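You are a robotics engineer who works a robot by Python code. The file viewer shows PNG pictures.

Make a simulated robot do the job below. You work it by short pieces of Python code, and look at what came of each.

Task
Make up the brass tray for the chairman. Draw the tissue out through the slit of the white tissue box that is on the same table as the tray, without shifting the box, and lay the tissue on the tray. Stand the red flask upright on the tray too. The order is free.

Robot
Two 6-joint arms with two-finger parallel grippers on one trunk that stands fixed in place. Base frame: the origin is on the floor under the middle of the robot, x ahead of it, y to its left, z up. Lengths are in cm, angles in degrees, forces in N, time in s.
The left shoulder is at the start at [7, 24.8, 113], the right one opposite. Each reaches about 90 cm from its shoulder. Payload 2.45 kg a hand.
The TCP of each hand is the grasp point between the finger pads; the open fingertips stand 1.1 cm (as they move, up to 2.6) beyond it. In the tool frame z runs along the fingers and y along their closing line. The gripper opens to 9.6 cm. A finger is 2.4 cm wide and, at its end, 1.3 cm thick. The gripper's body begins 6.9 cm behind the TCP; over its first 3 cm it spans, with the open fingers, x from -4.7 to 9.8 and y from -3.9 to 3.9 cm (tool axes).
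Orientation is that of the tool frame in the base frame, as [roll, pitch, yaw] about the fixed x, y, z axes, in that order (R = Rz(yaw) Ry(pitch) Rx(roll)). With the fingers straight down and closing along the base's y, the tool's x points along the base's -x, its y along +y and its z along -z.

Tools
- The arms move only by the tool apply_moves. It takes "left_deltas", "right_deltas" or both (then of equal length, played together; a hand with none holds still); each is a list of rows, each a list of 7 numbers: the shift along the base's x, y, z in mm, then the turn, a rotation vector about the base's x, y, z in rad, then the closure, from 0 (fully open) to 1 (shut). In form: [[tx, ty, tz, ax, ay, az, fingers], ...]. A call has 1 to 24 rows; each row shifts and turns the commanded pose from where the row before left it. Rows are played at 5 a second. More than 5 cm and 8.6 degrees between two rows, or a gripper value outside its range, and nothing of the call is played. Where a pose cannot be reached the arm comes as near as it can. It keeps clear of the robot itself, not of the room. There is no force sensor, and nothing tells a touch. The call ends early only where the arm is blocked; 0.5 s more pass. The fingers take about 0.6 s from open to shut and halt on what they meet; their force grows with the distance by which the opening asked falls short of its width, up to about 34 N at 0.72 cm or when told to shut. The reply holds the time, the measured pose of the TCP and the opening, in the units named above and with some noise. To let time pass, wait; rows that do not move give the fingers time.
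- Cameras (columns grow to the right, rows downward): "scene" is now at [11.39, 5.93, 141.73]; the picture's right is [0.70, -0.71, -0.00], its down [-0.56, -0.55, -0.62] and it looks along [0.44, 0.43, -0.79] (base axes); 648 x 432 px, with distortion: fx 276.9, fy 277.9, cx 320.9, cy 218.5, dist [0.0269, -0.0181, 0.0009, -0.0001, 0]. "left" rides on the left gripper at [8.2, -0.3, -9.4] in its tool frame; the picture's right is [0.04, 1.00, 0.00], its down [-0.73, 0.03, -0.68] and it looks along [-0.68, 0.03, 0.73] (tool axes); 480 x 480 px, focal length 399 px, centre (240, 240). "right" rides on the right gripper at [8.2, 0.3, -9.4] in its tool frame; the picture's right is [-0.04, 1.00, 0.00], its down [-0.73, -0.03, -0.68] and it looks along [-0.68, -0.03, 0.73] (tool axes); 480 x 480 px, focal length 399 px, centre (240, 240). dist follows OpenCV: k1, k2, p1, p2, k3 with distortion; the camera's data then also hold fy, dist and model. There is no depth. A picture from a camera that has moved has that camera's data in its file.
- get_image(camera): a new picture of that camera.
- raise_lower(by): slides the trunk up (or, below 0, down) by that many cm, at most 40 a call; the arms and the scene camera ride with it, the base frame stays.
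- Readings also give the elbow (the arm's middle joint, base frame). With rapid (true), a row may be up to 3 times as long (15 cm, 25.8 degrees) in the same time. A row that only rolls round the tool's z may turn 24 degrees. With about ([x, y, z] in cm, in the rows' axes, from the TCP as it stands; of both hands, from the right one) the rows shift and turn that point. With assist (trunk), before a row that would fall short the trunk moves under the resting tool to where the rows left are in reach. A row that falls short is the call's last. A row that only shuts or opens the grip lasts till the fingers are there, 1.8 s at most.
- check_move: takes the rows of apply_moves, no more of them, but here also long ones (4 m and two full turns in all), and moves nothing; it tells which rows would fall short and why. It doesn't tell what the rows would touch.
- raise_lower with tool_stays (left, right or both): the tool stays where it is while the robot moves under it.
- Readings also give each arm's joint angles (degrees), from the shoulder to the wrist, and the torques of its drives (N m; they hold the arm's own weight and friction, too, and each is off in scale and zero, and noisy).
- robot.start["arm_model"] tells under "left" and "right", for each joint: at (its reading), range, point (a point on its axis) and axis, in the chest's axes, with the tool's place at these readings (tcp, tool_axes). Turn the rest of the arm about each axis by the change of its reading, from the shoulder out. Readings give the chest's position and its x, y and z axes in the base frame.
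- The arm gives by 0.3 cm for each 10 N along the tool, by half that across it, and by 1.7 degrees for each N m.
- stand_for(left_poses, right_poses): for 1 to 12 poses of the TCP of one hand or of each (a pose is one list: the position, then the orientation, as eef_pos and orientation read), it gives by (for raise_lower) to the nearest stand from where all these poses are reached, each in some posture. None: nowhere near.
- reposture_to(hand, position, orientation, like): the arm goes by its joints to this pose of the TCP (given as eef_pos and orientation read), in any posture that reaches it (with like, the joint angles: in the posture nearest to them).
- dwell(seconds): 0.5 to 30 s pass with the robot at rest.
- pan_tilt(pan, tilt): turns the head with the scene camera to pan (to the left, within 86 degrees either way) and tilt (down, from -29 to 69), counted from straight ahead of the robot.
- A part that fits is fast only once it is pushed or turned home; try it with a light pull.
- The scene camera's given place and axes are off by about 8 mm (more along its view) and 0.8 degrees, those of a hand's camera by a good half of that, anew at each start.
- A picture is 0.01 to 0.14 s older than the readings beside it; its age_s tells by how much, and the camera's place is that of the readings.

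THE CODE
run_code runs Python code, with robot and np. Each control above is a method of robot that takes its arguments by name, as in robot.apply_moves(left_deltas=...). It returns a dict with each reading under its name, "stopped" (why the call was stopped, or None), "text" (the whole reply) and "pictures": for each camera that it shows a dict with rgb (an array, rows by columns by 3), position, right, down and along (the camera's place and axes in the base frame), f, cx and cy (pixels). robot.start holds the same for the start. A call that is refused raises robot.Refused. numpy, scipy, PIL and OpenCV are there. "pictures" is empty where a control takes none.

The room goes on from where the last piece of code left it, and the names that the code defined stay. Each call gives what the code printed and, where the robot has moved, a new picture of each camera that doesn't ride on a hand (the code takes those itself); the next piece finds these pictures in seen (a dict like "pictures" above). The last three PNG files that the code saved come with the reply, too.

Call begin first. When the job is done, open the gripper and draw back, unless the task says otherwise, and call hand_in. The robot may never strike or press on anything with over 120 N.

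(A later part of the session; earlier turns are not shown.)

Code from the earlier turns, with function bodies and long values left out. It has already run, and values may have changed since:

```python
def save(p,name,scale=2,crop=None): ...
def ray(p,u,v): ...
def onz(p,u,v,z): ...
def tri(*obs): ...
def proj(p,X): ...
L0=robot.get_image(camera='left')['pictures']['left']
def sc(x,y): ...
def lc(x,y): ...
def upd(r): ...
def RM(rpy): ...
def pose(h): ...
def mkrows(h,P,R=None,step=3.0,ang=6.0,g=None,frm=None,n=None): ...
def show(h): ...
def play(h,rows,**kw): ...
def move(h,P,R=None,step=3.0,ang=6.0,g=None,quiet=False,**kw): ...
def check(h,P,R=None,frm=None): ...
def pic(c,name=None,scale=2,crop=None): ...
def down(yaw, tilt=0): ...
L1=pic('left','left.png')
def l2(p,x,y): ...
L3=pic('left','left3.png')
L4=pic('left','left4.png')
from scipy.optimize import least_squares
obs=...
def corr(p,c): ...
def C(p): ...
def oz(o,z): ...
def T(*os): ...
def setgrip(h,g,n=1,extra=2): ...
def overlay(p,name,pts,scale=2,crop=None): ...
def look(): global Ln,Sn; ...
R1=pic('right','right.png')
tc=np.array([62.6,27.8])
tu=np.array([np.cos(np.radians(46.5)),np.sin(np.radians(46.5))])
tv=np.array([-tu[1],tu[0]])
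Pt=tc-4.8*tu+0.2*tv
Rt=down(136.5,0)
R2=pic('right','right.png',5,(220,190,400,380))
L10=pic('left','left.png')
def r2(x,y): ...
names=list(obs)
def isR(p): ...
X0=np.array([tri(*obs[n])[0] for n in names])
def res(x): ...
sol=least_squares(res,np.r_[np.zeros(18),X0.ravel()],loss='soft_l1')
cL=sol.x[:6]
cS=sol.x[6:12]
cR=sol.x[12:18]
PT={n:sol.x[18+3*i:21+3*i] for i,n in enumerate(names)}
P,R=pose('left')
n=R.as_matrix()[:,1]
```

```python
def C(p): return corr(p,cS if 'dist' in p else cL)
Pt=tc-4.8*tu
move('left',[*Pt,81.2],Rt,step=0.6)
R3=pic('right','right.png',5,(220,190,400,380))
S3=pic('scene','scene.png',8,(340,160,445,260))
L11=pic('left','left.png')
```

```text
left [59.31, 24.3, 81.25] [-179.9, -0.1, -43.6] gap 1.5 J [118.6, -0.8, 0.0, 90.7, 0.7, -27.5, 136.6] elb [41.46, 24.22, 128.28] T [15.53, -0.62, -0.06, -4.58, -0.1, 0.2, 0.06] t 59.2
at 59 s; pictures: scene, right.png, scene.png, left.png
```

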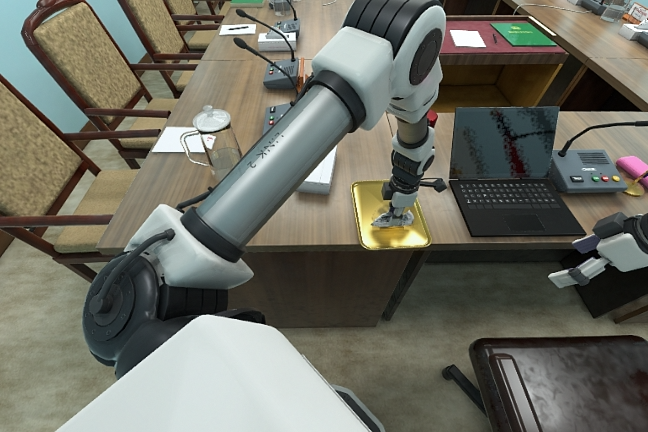

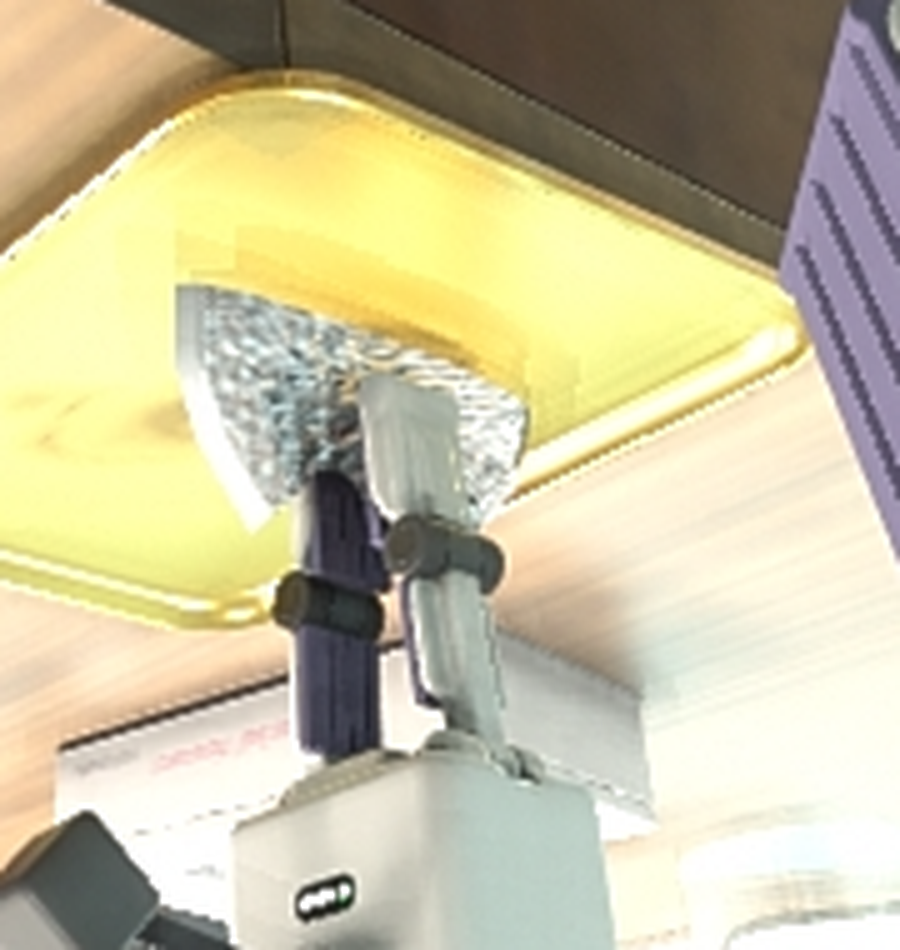

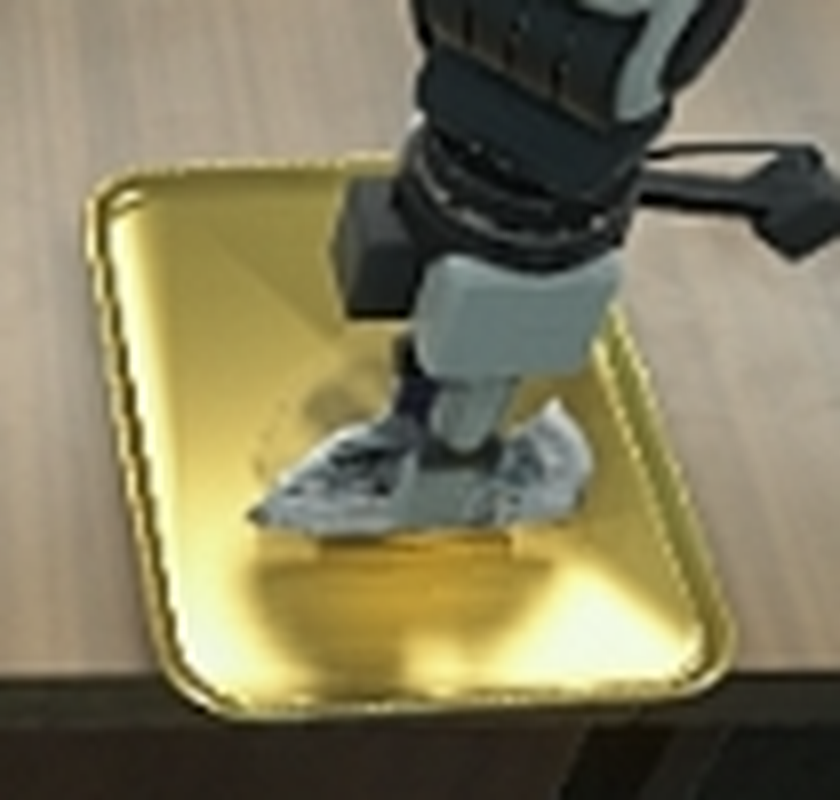

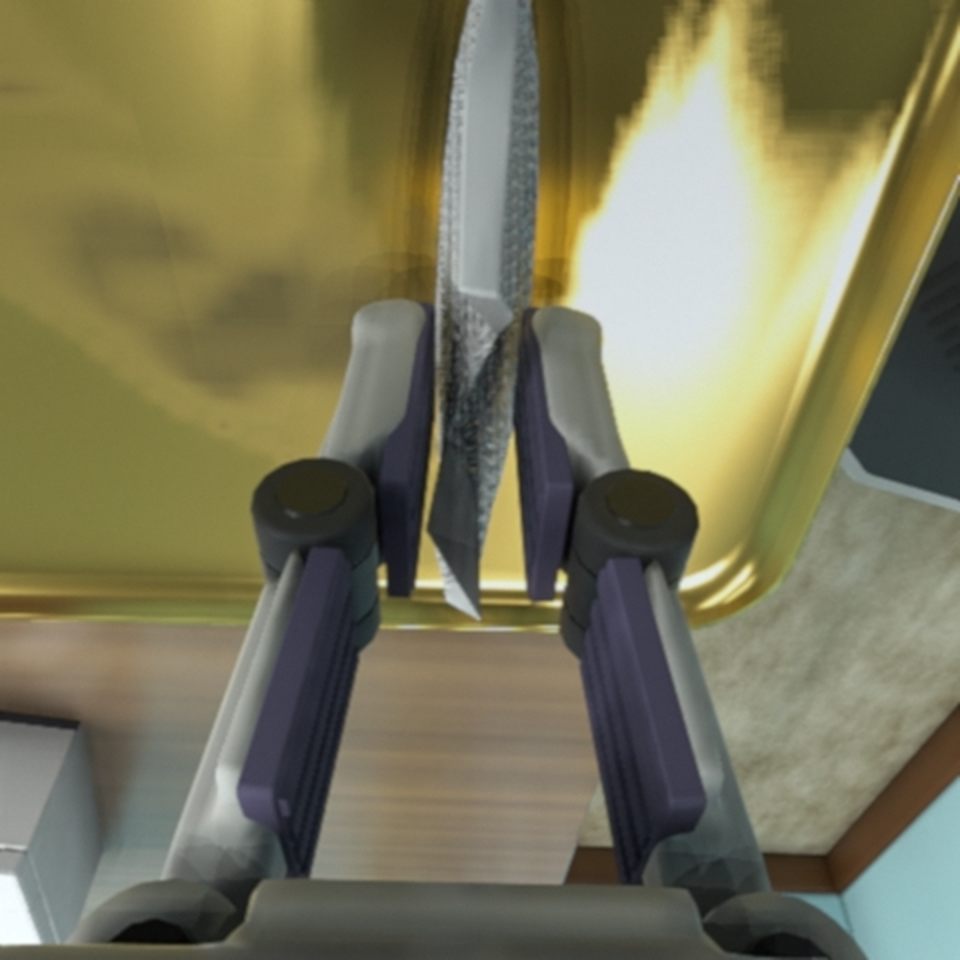

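```python
play('left',[[*(tv*3),-2,0,0,0,1],[*(tv*2),-2,0,0,0,1]]);show('left')
for i in range(2):
    play('left',[[0,0,-1.5,0,0,0,1]]*2);show('left')
R3=pic('right','right.png',5,(220,190,400,380))
S3=pic('scene','scene.png',8,(340,160,445,260))
L12=pic('left','left.png')
```

```text
left [58.95, 24.68, 80.9] [-179.9, 0.0, -43.6] gap 1.5 J [118.5, -0.3, 0.0, 91.5, 0.2, -26.6, 136.6] elb [41.55, 24.62, 128.08] T [15.55, -0.06, -0.2, -4.56, -0.17, 0.2, 0.17] t 60.1
left [58.92, 24.67, 80.53] [-179.9, -0.1, -43.6] gap 1.5 J [118.0, -0.4, 0.0, 91.2, 0.2, -26.4, 136.6] elb [41.6, 24.49, 127.96] T [15.76, -0.93, -0.36, -5.32, -0.2, 0.15, 0.12] t 60.8
left [58.81, 24.58, 80.39] [-179.9, 0.0, -43.6] gap 1.5 J [117.8, -0.4, 0.0, 91.2, 0.2, -26.3, 136.7] elb [41.66, 24.62, 127.72] T [13.41, -0.6, -0.22, -3.64, -0.12, 0.07, 0.19] t 61.5
at 62 s; pictures: scene, right.png, scene.png, left.png
```

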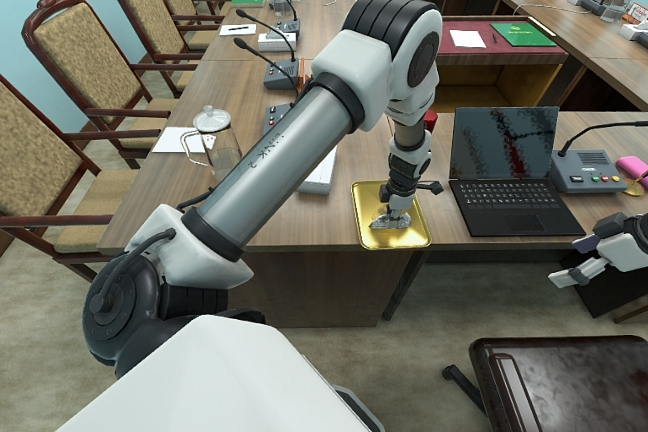

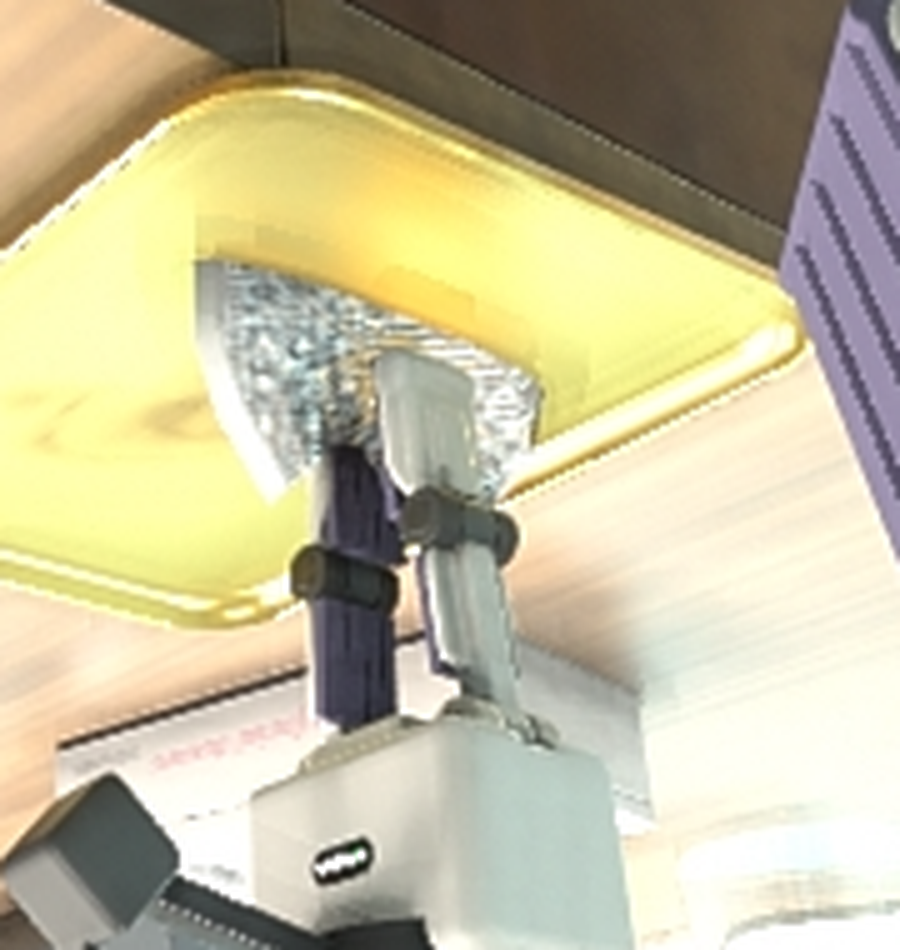

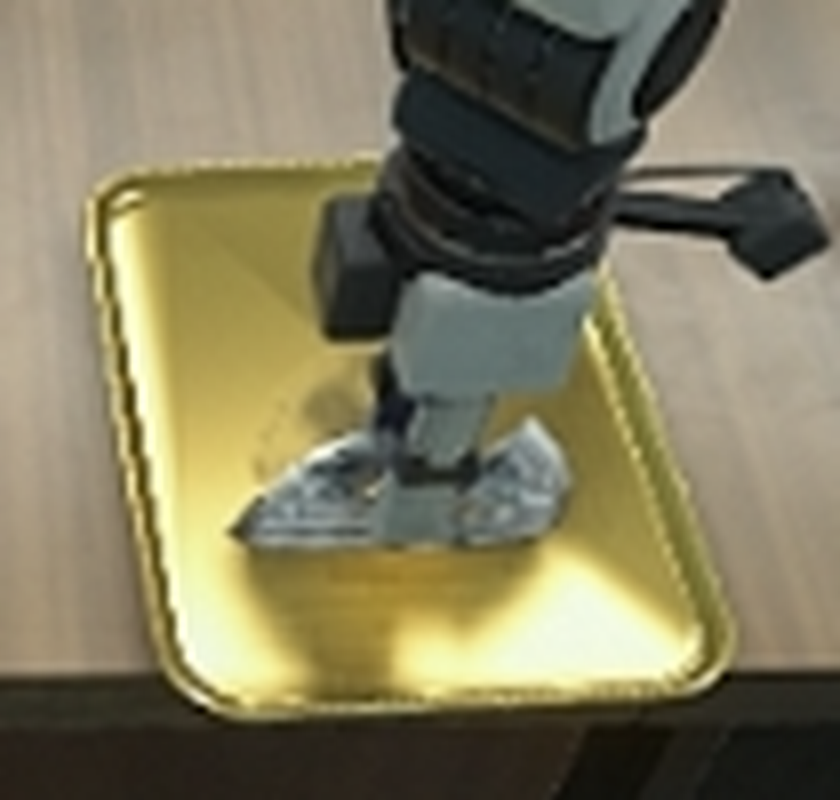

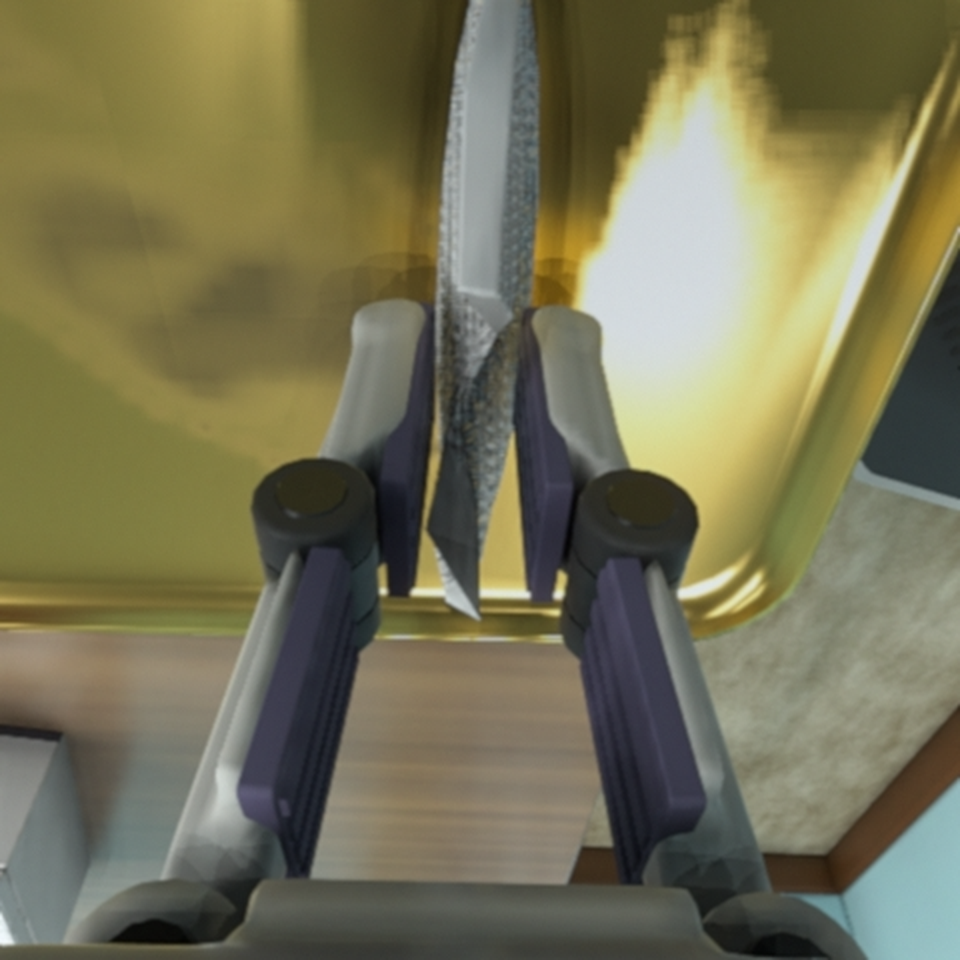

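```python
setgrip('left',0.82,n=2,extra=1)
setgrip('left',0.3,n=8)
pic('left','left_a.png')
play('left',[[0,0,10,0,0,0,0.3]]*12);show('left')
R3=pic('right','right.png',5,(220,190,400,380))
S3=pic('scene','scene.png',8,(340,160,445,260))
```

```text
left [58.87, 24.68, 80.24] [180.0, 0.1, -43.5] gap 1.96 J [117.6, -0.4, 0.0, 91.1, 0.2, -26.3, 136.7] elb [41.73, 24.56, 127.77] T [14.79, -0.65, -0.39, -5.2, -0.1, 0.16, 0.15] t 62.5
left [58.87, 24.68, 80.24] [-179.9, 0.2, -43.5] gap 6.72 J [117.6, -0.4, 0.0, 91.1, -0.1, -26.4, 137.0] elb [41.85, 24.46, 127.64] T [14.82, 0.22, -0.27, -4.75, -0.09, 0.09, 0.15] t 64.6
left [58.87, 24.66, 92.23] [-179.9, 0.2, -43.5] gap 6.72 J [132.2, -0.3, 0.0, 94.5, 0.0, -37.5, 136.8] elb [36.98, 24.66, 135.7] T [13.92, -0.44, -0.4, -6.52, -0.11, 0.01, 0.11] t 67.5
at 68 s; pictures: scene, left_a.png, right.png, scene.png
```

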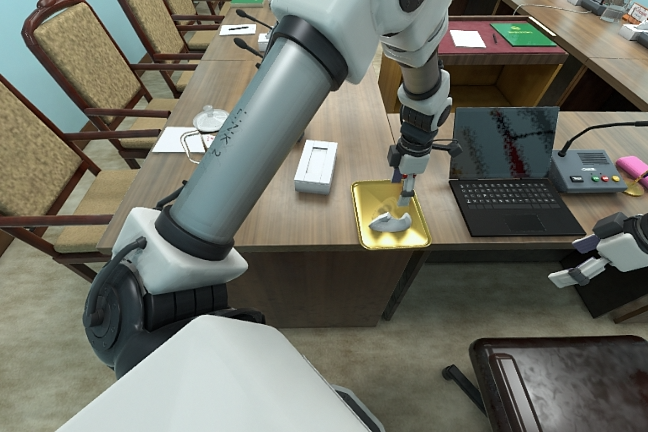

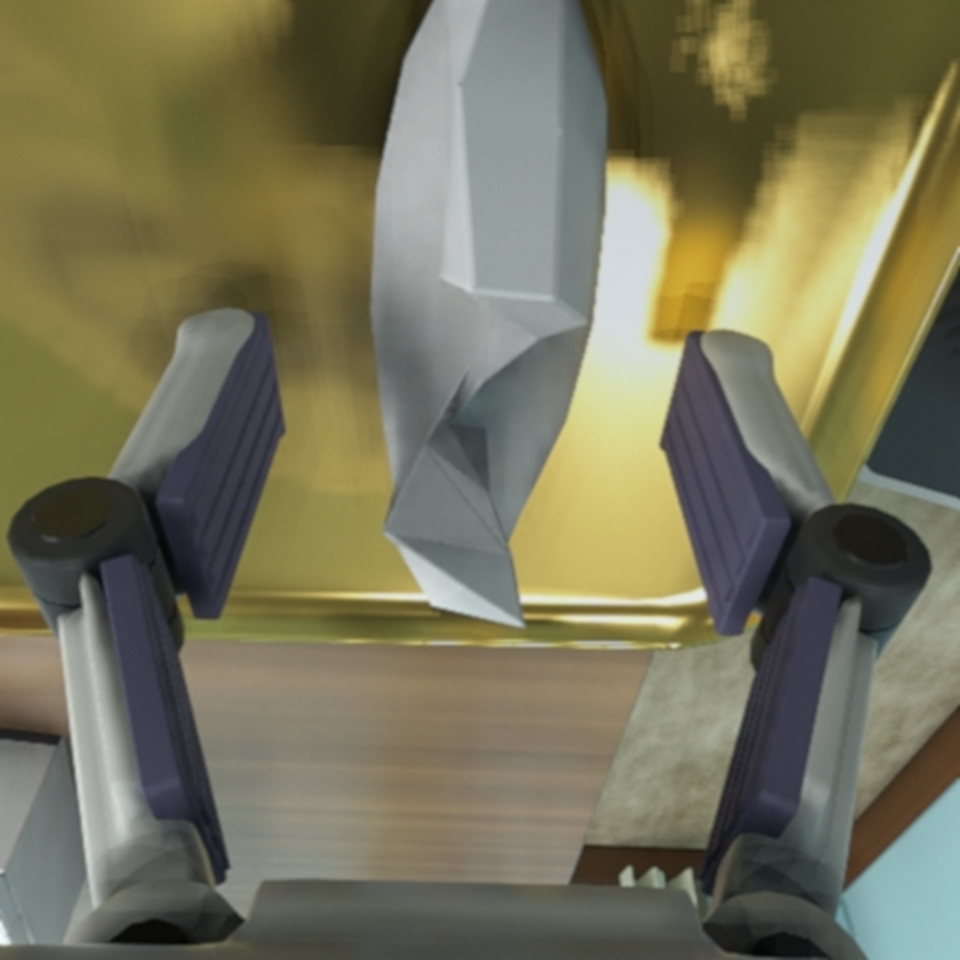

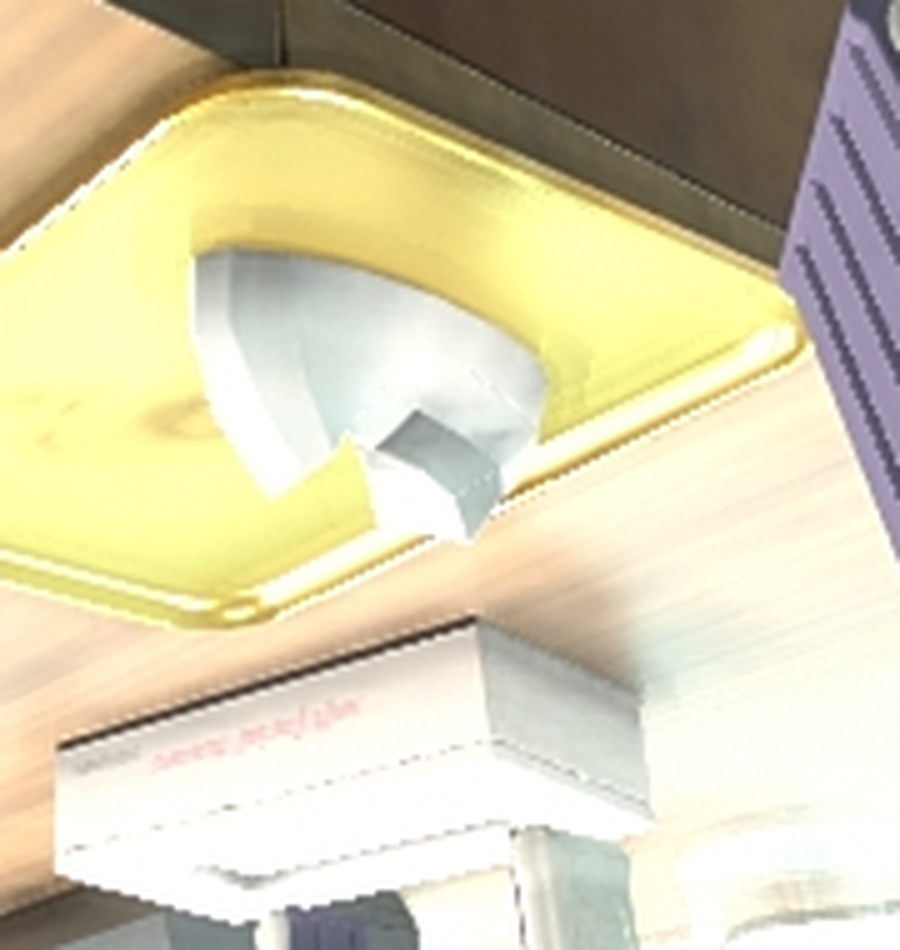

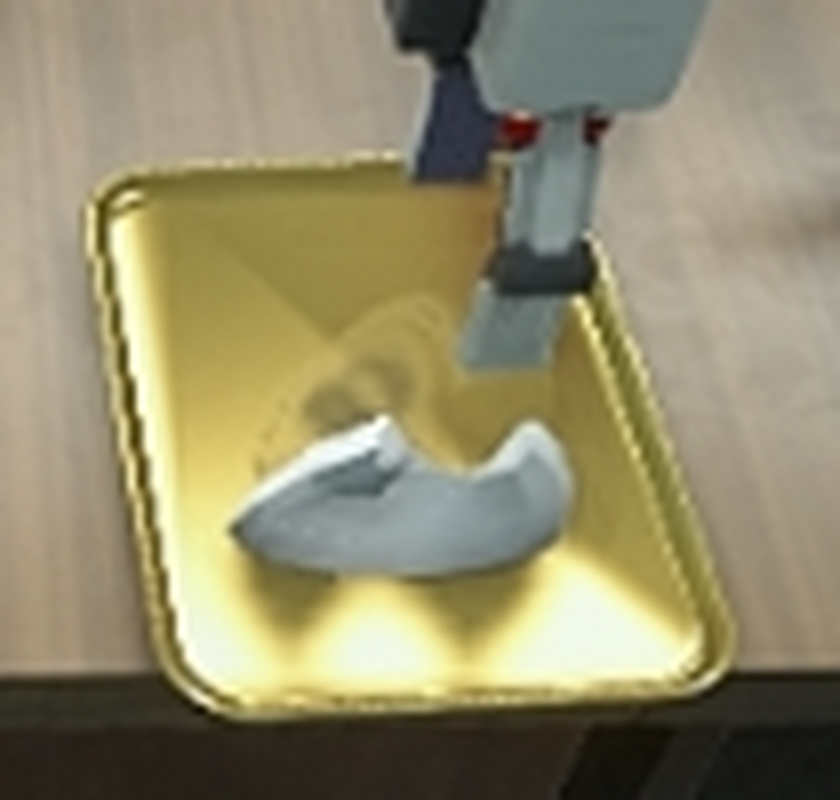

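```python
move('left',[60,24.8,98],down(70,0),g=0.0,step=2,ang=7)
move('left',[62,24.8,98],down(0,0),step=2,ang=7)
check('left',[64,24.8,96],down(0,62))
print(robot.stand_for(left_poses=[[82,33.6,90,*down(7,62).as_euler('xyz',degrees=True)],[67,32.3,90.4,*down(7,62).as_euler('xyz',degrees=True)],[82,33.6,95,*down(7,62).as_euler('xyz',degrees=True)]])['text'])
L13=pic('left','left.png')
```

```text
left [60.06, 24.75, 98.04] [179.9, 0.1, -109.9] gap 9.6 J [136.8, -0.3, 0.0, 90.6, 0.1, -46.1, 70.3] elb [34.85, 24.82, 138.3] T [14.12, -0.3, -0.28, -7.55, -0.09, 0.01, 0.12] t 69.9
left [62.01, 24.8, 98.01] [-179.8, -0.4, 179.8] gap 9.6 J [134.3, -0.1, 0.0, 85.3, 0.1, -49.1, -0.2] elb [36.38, 25.13, 137.09] T [14.92, -0.01, -0.17, -7.68, -0.18, -0.04, 0.2] t 72.6
every row is in reach
by: -10.0
at 73 s; pictures: scene, left.png
```

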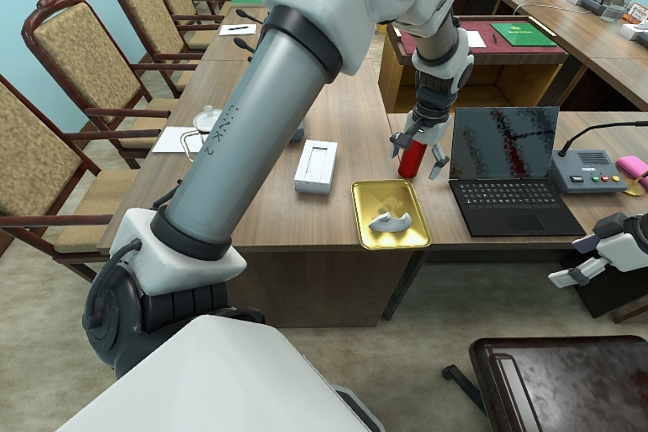

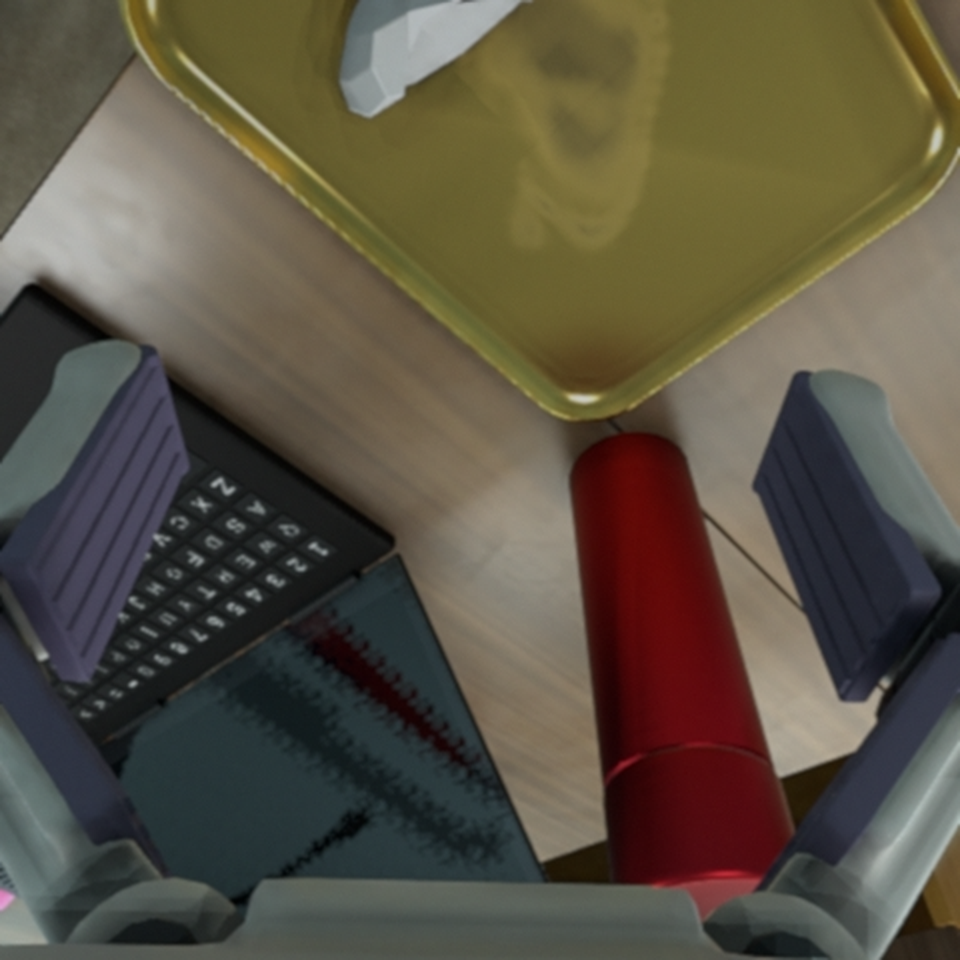

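```python
move('left',[64,24.8,96],down(0,62),step=2,ang=5)
Rf=down(7,62)
def chain(h,wps):
    rows=[];frm=pose(h)
    for P_,R_,n_ in wps:
        rows+=mkrows(h,P_,R_,n=n_,frm=frm);frm=(np.array(P_,float),R_)
    print(robot.check_move(**{h+'_deltas':[[float(x) for x in r] for r in rows]})['text'])
chain('left',[([70,32.1,90],Rf,4),([82,33.6,90],Rf,8),([82,33.6,95],Rf,3),([67,32.3,95],Rf,4),([67,32.3,90],Rf,2)])
L14=pic('left','left.png')
```

```text
left [63.91, 24.79, 96.0] [-179.4, 62.3, -179.4] gap 9.6 J [132.4, -0.1, 0.0, 122.7, 0.1, 52.9, 0.3] elb [37.14, 24.56, 135.93] T [12.47, -0.2, -0.41, -3.96, -0.13, 1.38, 0.13] t 75.7
every row is in reach
at 76 s; pictures: scene, left.png
```

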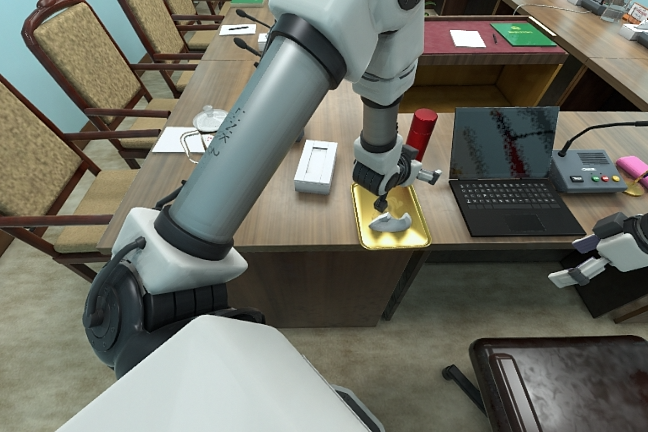

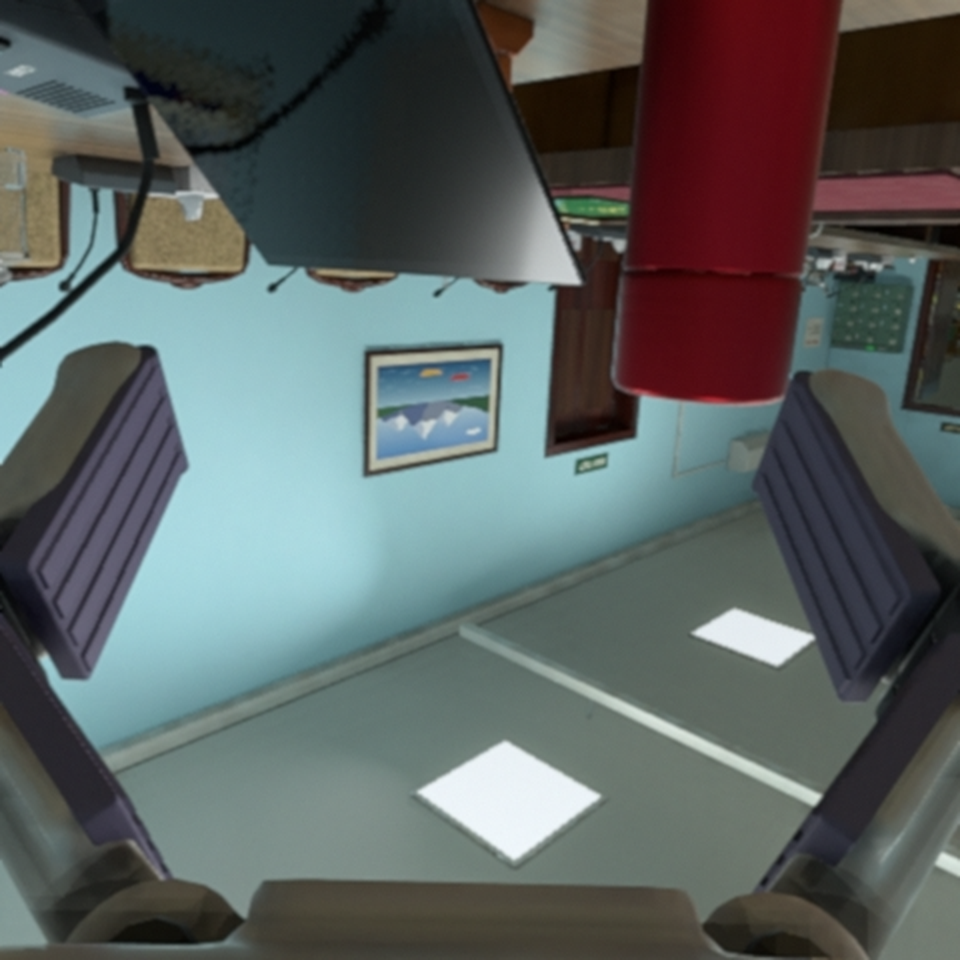

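```python
move('left',[68,31.9,95],Rf,step=2,ang=4)
move('left',[71,32.25,90.5],Rf,step=1.5,ang=4)
L15=pic('left','left.png')
R4=pic('right','right.png')
def redspan(p,v):
    a=p['rgb'][v].astype(float);m=(a[:,0]>1.9*a[:,1]+8)&(a[:,0]>1.5*a[:,2])
    idx=np.where(m)[0]
    if len(idx)==0: return None
    runs=np.split(idx,np.where(np.diff(idx)>3)[0]+1);r=max(runs,key=len)
    return r[0]-.5,r[-1]+.5
E=[]
for p,rows in [(L3,[240,270,300]),(L13,[260,300,350]),(L14,[10,40,70]),(L15,[20,60,100]),(L0,[280,310,340])]:
    for v in rows:
        sp=redspan(p,v);print(v,sp)
        E+=[(p,sp[0],v),(p,sp[1],v)]
def fres(x):
    r=[]
    for p,u,v in E:
        o,d=ray(C(p),u,v);nn=np.array([-d[1],d[0]]);nn/=np.linalg.norm(nn)
        r.append(abs((x[:2]-o[:2])@nn)-x[2])
    return np.array(r)
fs=least_squares(fres,[82,33.6,3.1],loss='soft_l1',f_scale=0.1);print(fs.x,fres(fs.x))
```

```text
left [67.82, 31.76, 95.06] [-179.9, 62.0, -172.8] gap 9.6 J [129.0, 9.3, 0.0, 113.2, 3.6, 47.0, -7.7] elb [37.78, 30.95, 133.98] T [13.7, -1.9, -0.58, -4.7, -0.12, 1.34, 0.18] t 77.8
left [71.2, 32.25, 90.53] [-179.9, 62.1, -172.7] gap 9.6 J [120.6, 8.7, 0.0, 103.7, 2.4, 45.7, -5.7] elb [40.64, 30.55, 129.54] T [14.86, -1.4, 0.1, -4.63, -0.11, 1.27, 0.13] t 79.2
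240 (np.float64(179.5), np.float64(225.5))
270 (np.float64(174.5), np.float64(224.5))
300 (np.float64(169.5), np.float64(223.5))
260 (np.float64(288.5), np.float64(349.5))
300 (np.float64(292.5), np.float64(361.5))
350 (np.float64(298.5), np.float64(375.5))
10 (np.float64(324.5), np.float64(417.5))
40 (np.float64(321.5), np.float64(413.5))
70 (np.float64(319.5), np.float64(408.5))
20 (np.float64(181.5), np.float64(301.5))
60 (np.float64(181.5), np.float64(297.5))
100 (np.float64(182.5), np.float64(294.5))
280 (np.float64(106.5), np.float64(148.5))
310 (np.float64(96.5), np.float64(142.5))
340 (np.float64(86.5), np.float64(135.5))
[82.08 33.61  2.99] [ 0.04 -0.13  0.03 -0.09  0.02 -0.06 -0.03 -0.08  0.04 -0.01  0.03 -0.01
 -0.12  0.25 -0.1   0.28 -0.15  0.23  0.22  0.05  0.21 -0.01  0.15 -0.01
 -0.09 -0.07 -0.07  0.04 -0.06  0.  ]
at 79 s; pictures: scene, left.png, right.png
```

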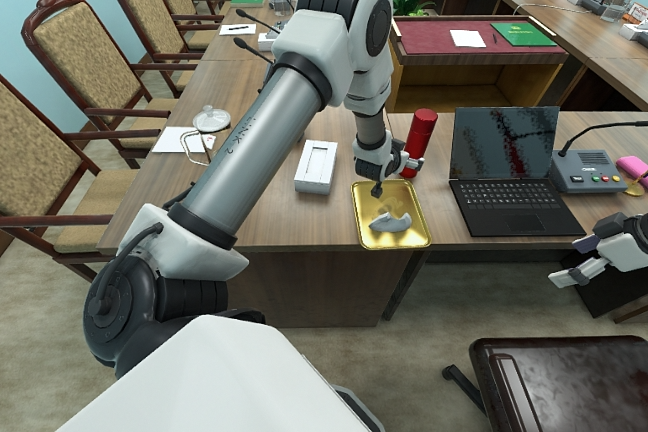

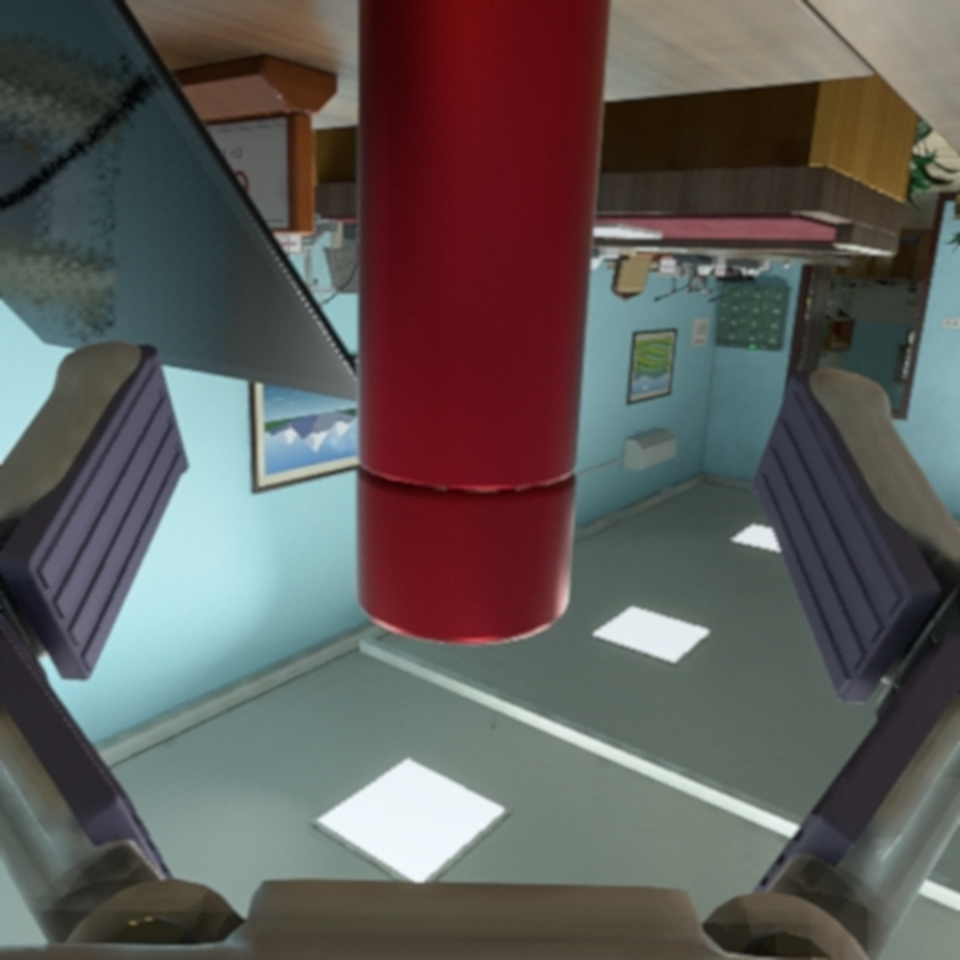

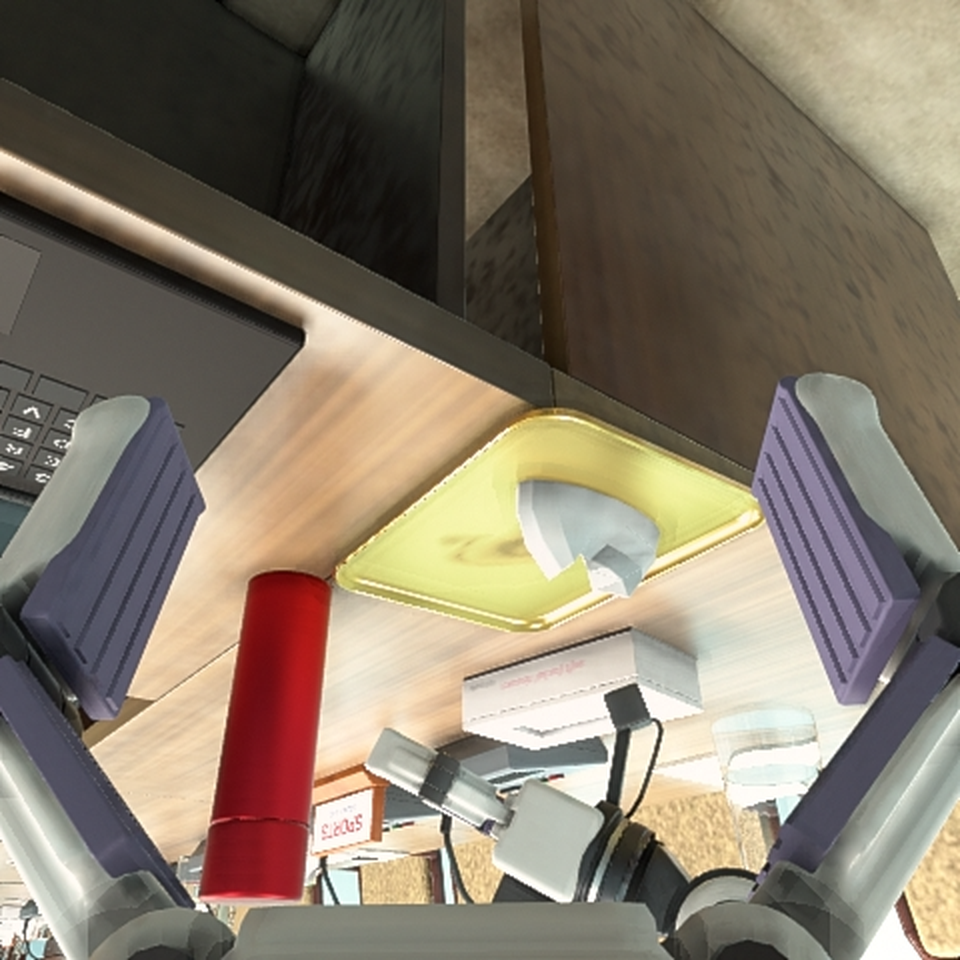

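```python
move('left',[78,33.1,90.0],Rf,step=1.0)
move('left',[81.7,33.55,90.0],Rf,step=0.6)
L16=pic('left','left.png')
R5=pic('right','right.png',4,(80,260,300,470))
```

```text
left [78.03, 33.16, 89.94] [180.0, 62.0, -172.7] gap 9.6 J [114.9, 8.1, 0.0, 86.8, 2.5, 34.5, -5.1] elb [42.28, 30.15, 126.21] T [16.58, -0.79, -0.49, -5.85, -0.13, 1.44, 0.07] t 81.1
left [81.67, 33.69, 89.76] [-179.9, 61.9, -173.1] gap 9.6 J [111.5, 7.9, 0.0, 76.6, 1.6, 27.5, -4.2] elb [42.99, 30.19, 123.73] T [16.98, -1.5, -0.77, -7.32, -0.18, 1.33, 0.17] t 82.9
at 83 s; pictures: scene, left.png, right.png
```

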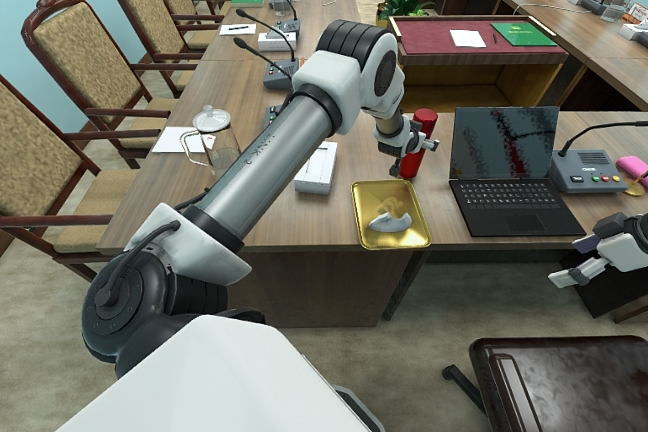

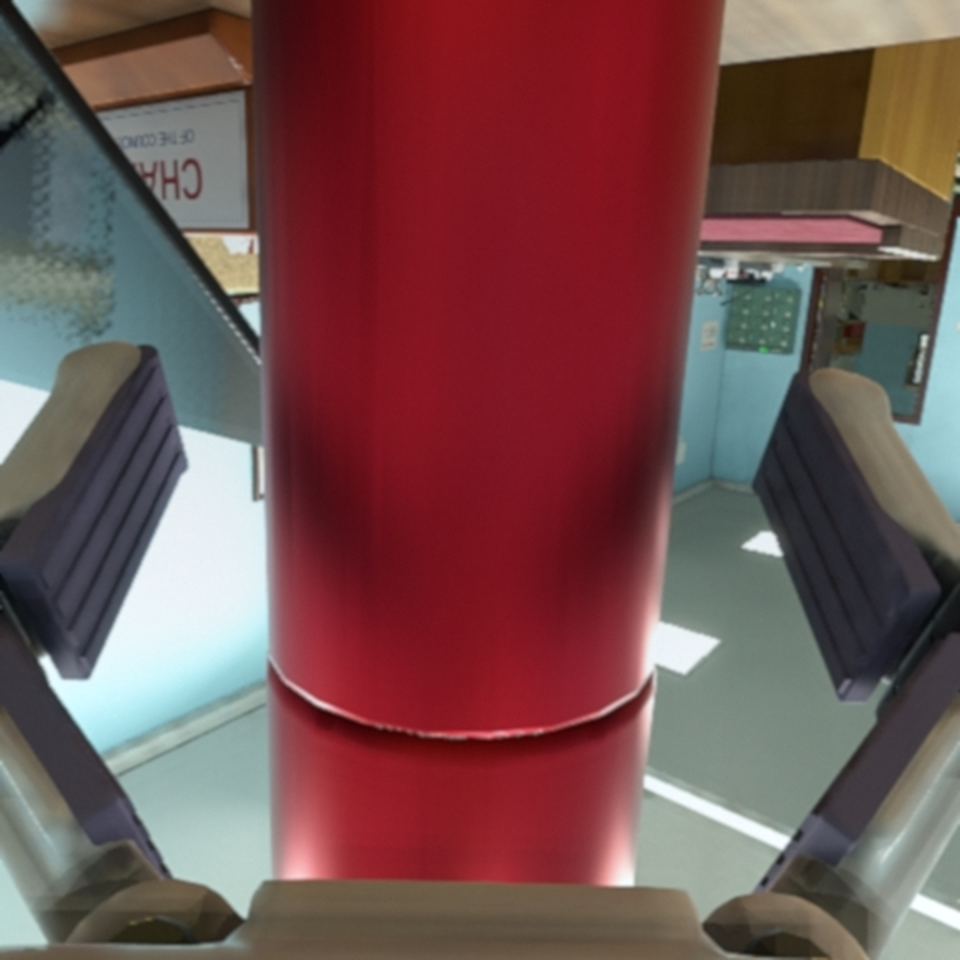

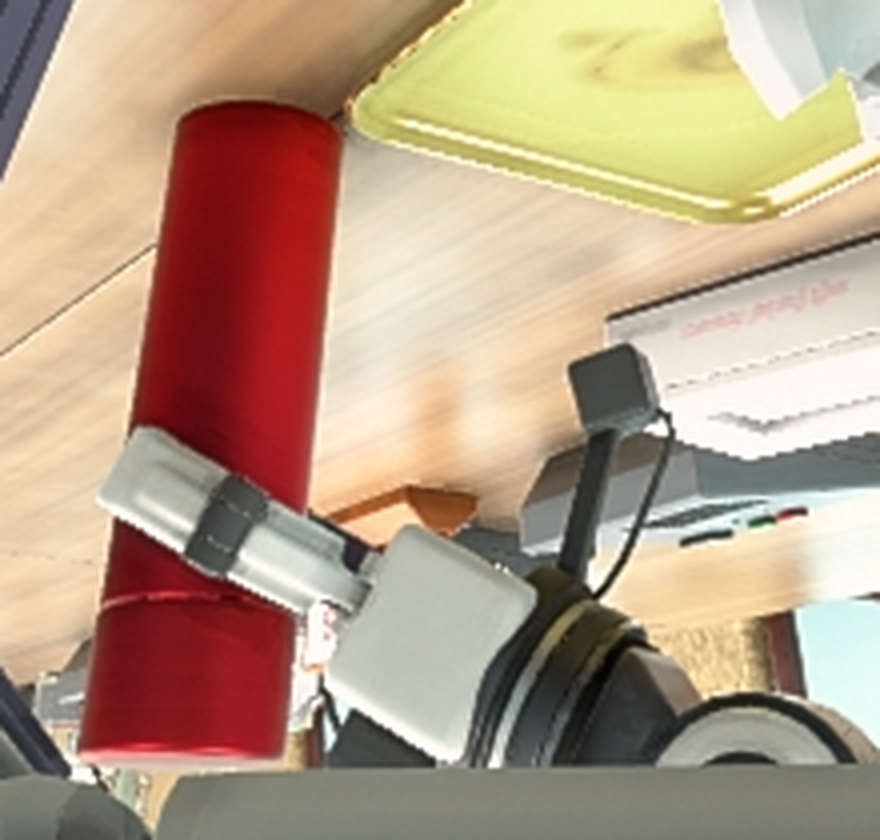

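```python
setgrip('left',0.28,n=3,extra=0)
setgrip('left',0.5,n=8,extra=1)
setgrip('left',1.0,n=1,extra=1)
Pg,Rg=pose('left')
L17=pic('left','left_a.png',1)
play('left',[[0,0,2,0,0,0,1]]*3+[[0,0,5,0,0,0,1]]*7);show('left')
L18=pic('left','left.png',1)
R6=pic('right','right.png',4,(80,260,300,470))
```

```text
left [81.68, 33.67, 89.92] [179.8, 62.2, -173.4] gap 6.89 J [111.5, 7.9, 0.0, 76.6, 1.8, 27.7, -4.5] elb [42.99, 30.19, 123.73] T [16.98, -0.95, -0.75, -7.59, -0.11, 1.31, 0.08] t 84.3
left [81.65, 33.64, 89.89] [-179.7, 62.0, -173.1] gap 6.39 J [111.6, 7.9, 0.0, 76.8, 1.5, 27.7, -4.2] elb [42.6, 29.87, 123.61] T [18.66, -1.16, 0.06, -8.26, 0.12, 1.71, 0.01] t 87.5
left [81.65, 33.64, 89.89] [-179.8, 62.1, -173.2] gap 6.39 J [111.7, 7.9, 0.0, 76.8, 1.6, 27.7, -4.3] elb [42.6, 29.87, 123.61] T [18.46, -1.28, -0.61, -8.39, 0.0, 1.67, 0.09] t 88.0
left [81.5, 33.42, 94.02] [-180.0, 61.7, -173.1] gap 6.39 J [116.8, 8.0, 0.0, 79.1, 3.2, 24.7, -6.2] elb [41.75, 30.29, 126.95] T [19.55, -1.81, -0.28, -10.98, -0.27, 2.51, 0.19] t 90.4
at 90 s; pictures: scene, left_a.png, left.png, right.png
```

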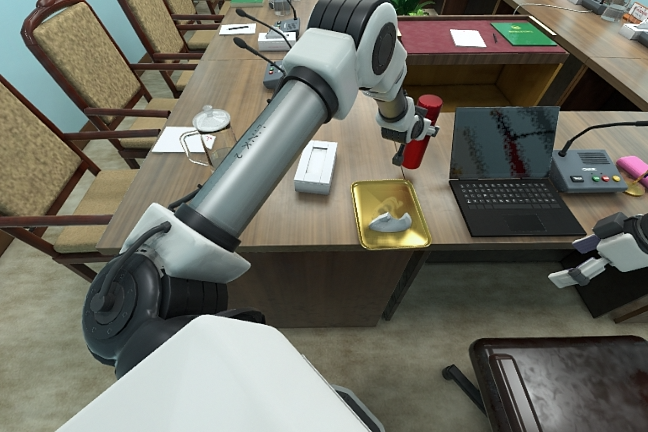

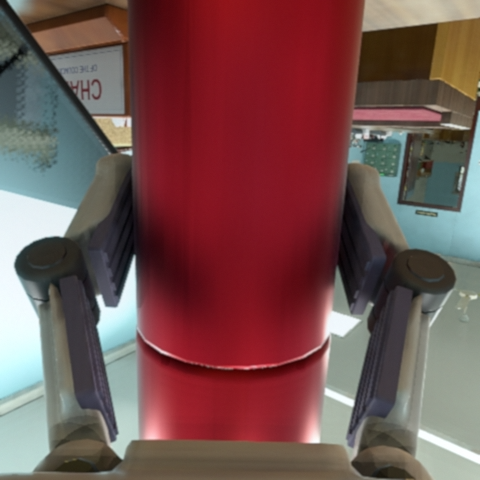

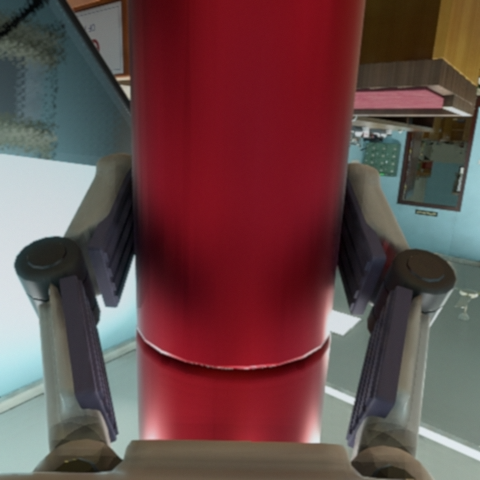

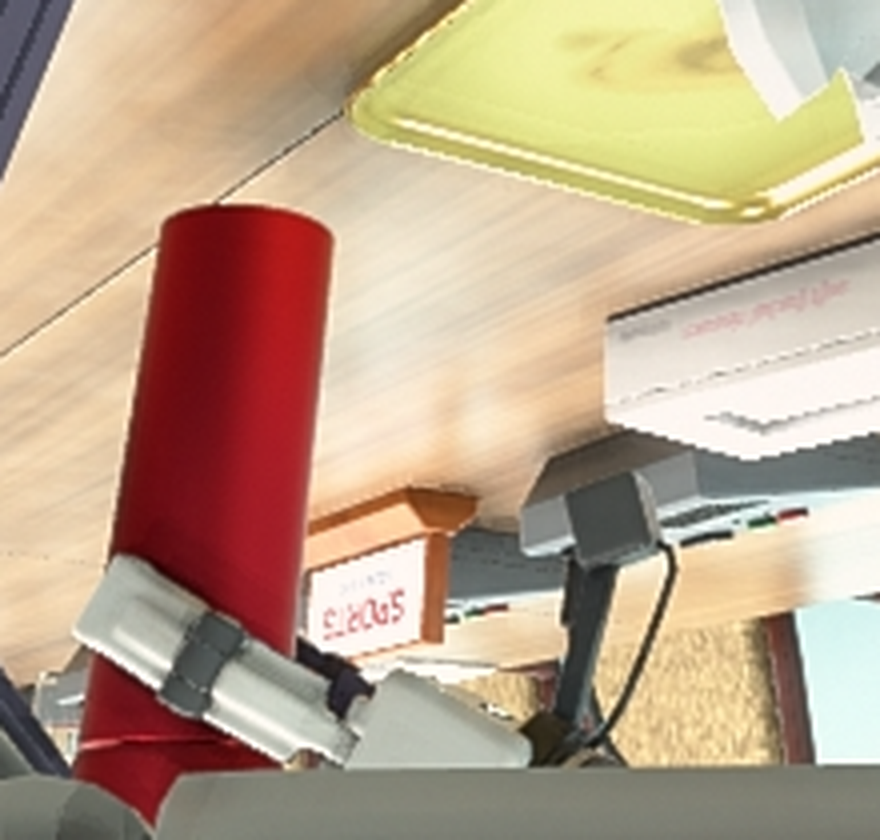

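```python
Pf=tc+5.5*tu+0.2*tv-(np.array([82.1,33.6])-Pg[:2]);print(Pf)
move('left',[*Pf,94],Rg,step=1.0)
move('left',[*Pf,91.5],Rg,step=0.5)
R7=pic('right','right.png',4,(160,220,380,460))
S7=pic('scene','scene.png',7,(330,130,445,260))
```

```text
[65.79 31.97]
left [65.94, 32.18, 94.06] [-179.6, 62.3, -173.4] gap 6.39 J [128.9, 11.5, 0.0, 117.0, 1.0, 51.2, -8.2] elb [37.71, 32.19, 133.67] T [15.45, -2.71, -0.25, -6.51, -0.43, 2.39, 0.15] t 94.1
left [65.86, 32.07, 91.57] [179.8, 62.0, -173.4] gap 6.39 J [125.1, 10.5, 0.0, 115.9, 1.5, 53.5, -7.3] elb [39.08, 31.52, 131.52] T [16.81, -1.92, -0.63, -5.32, -0.5, 2.45, 0.12] t 95.5
at 96 s; pictures: scene, right.png, scene.png
```

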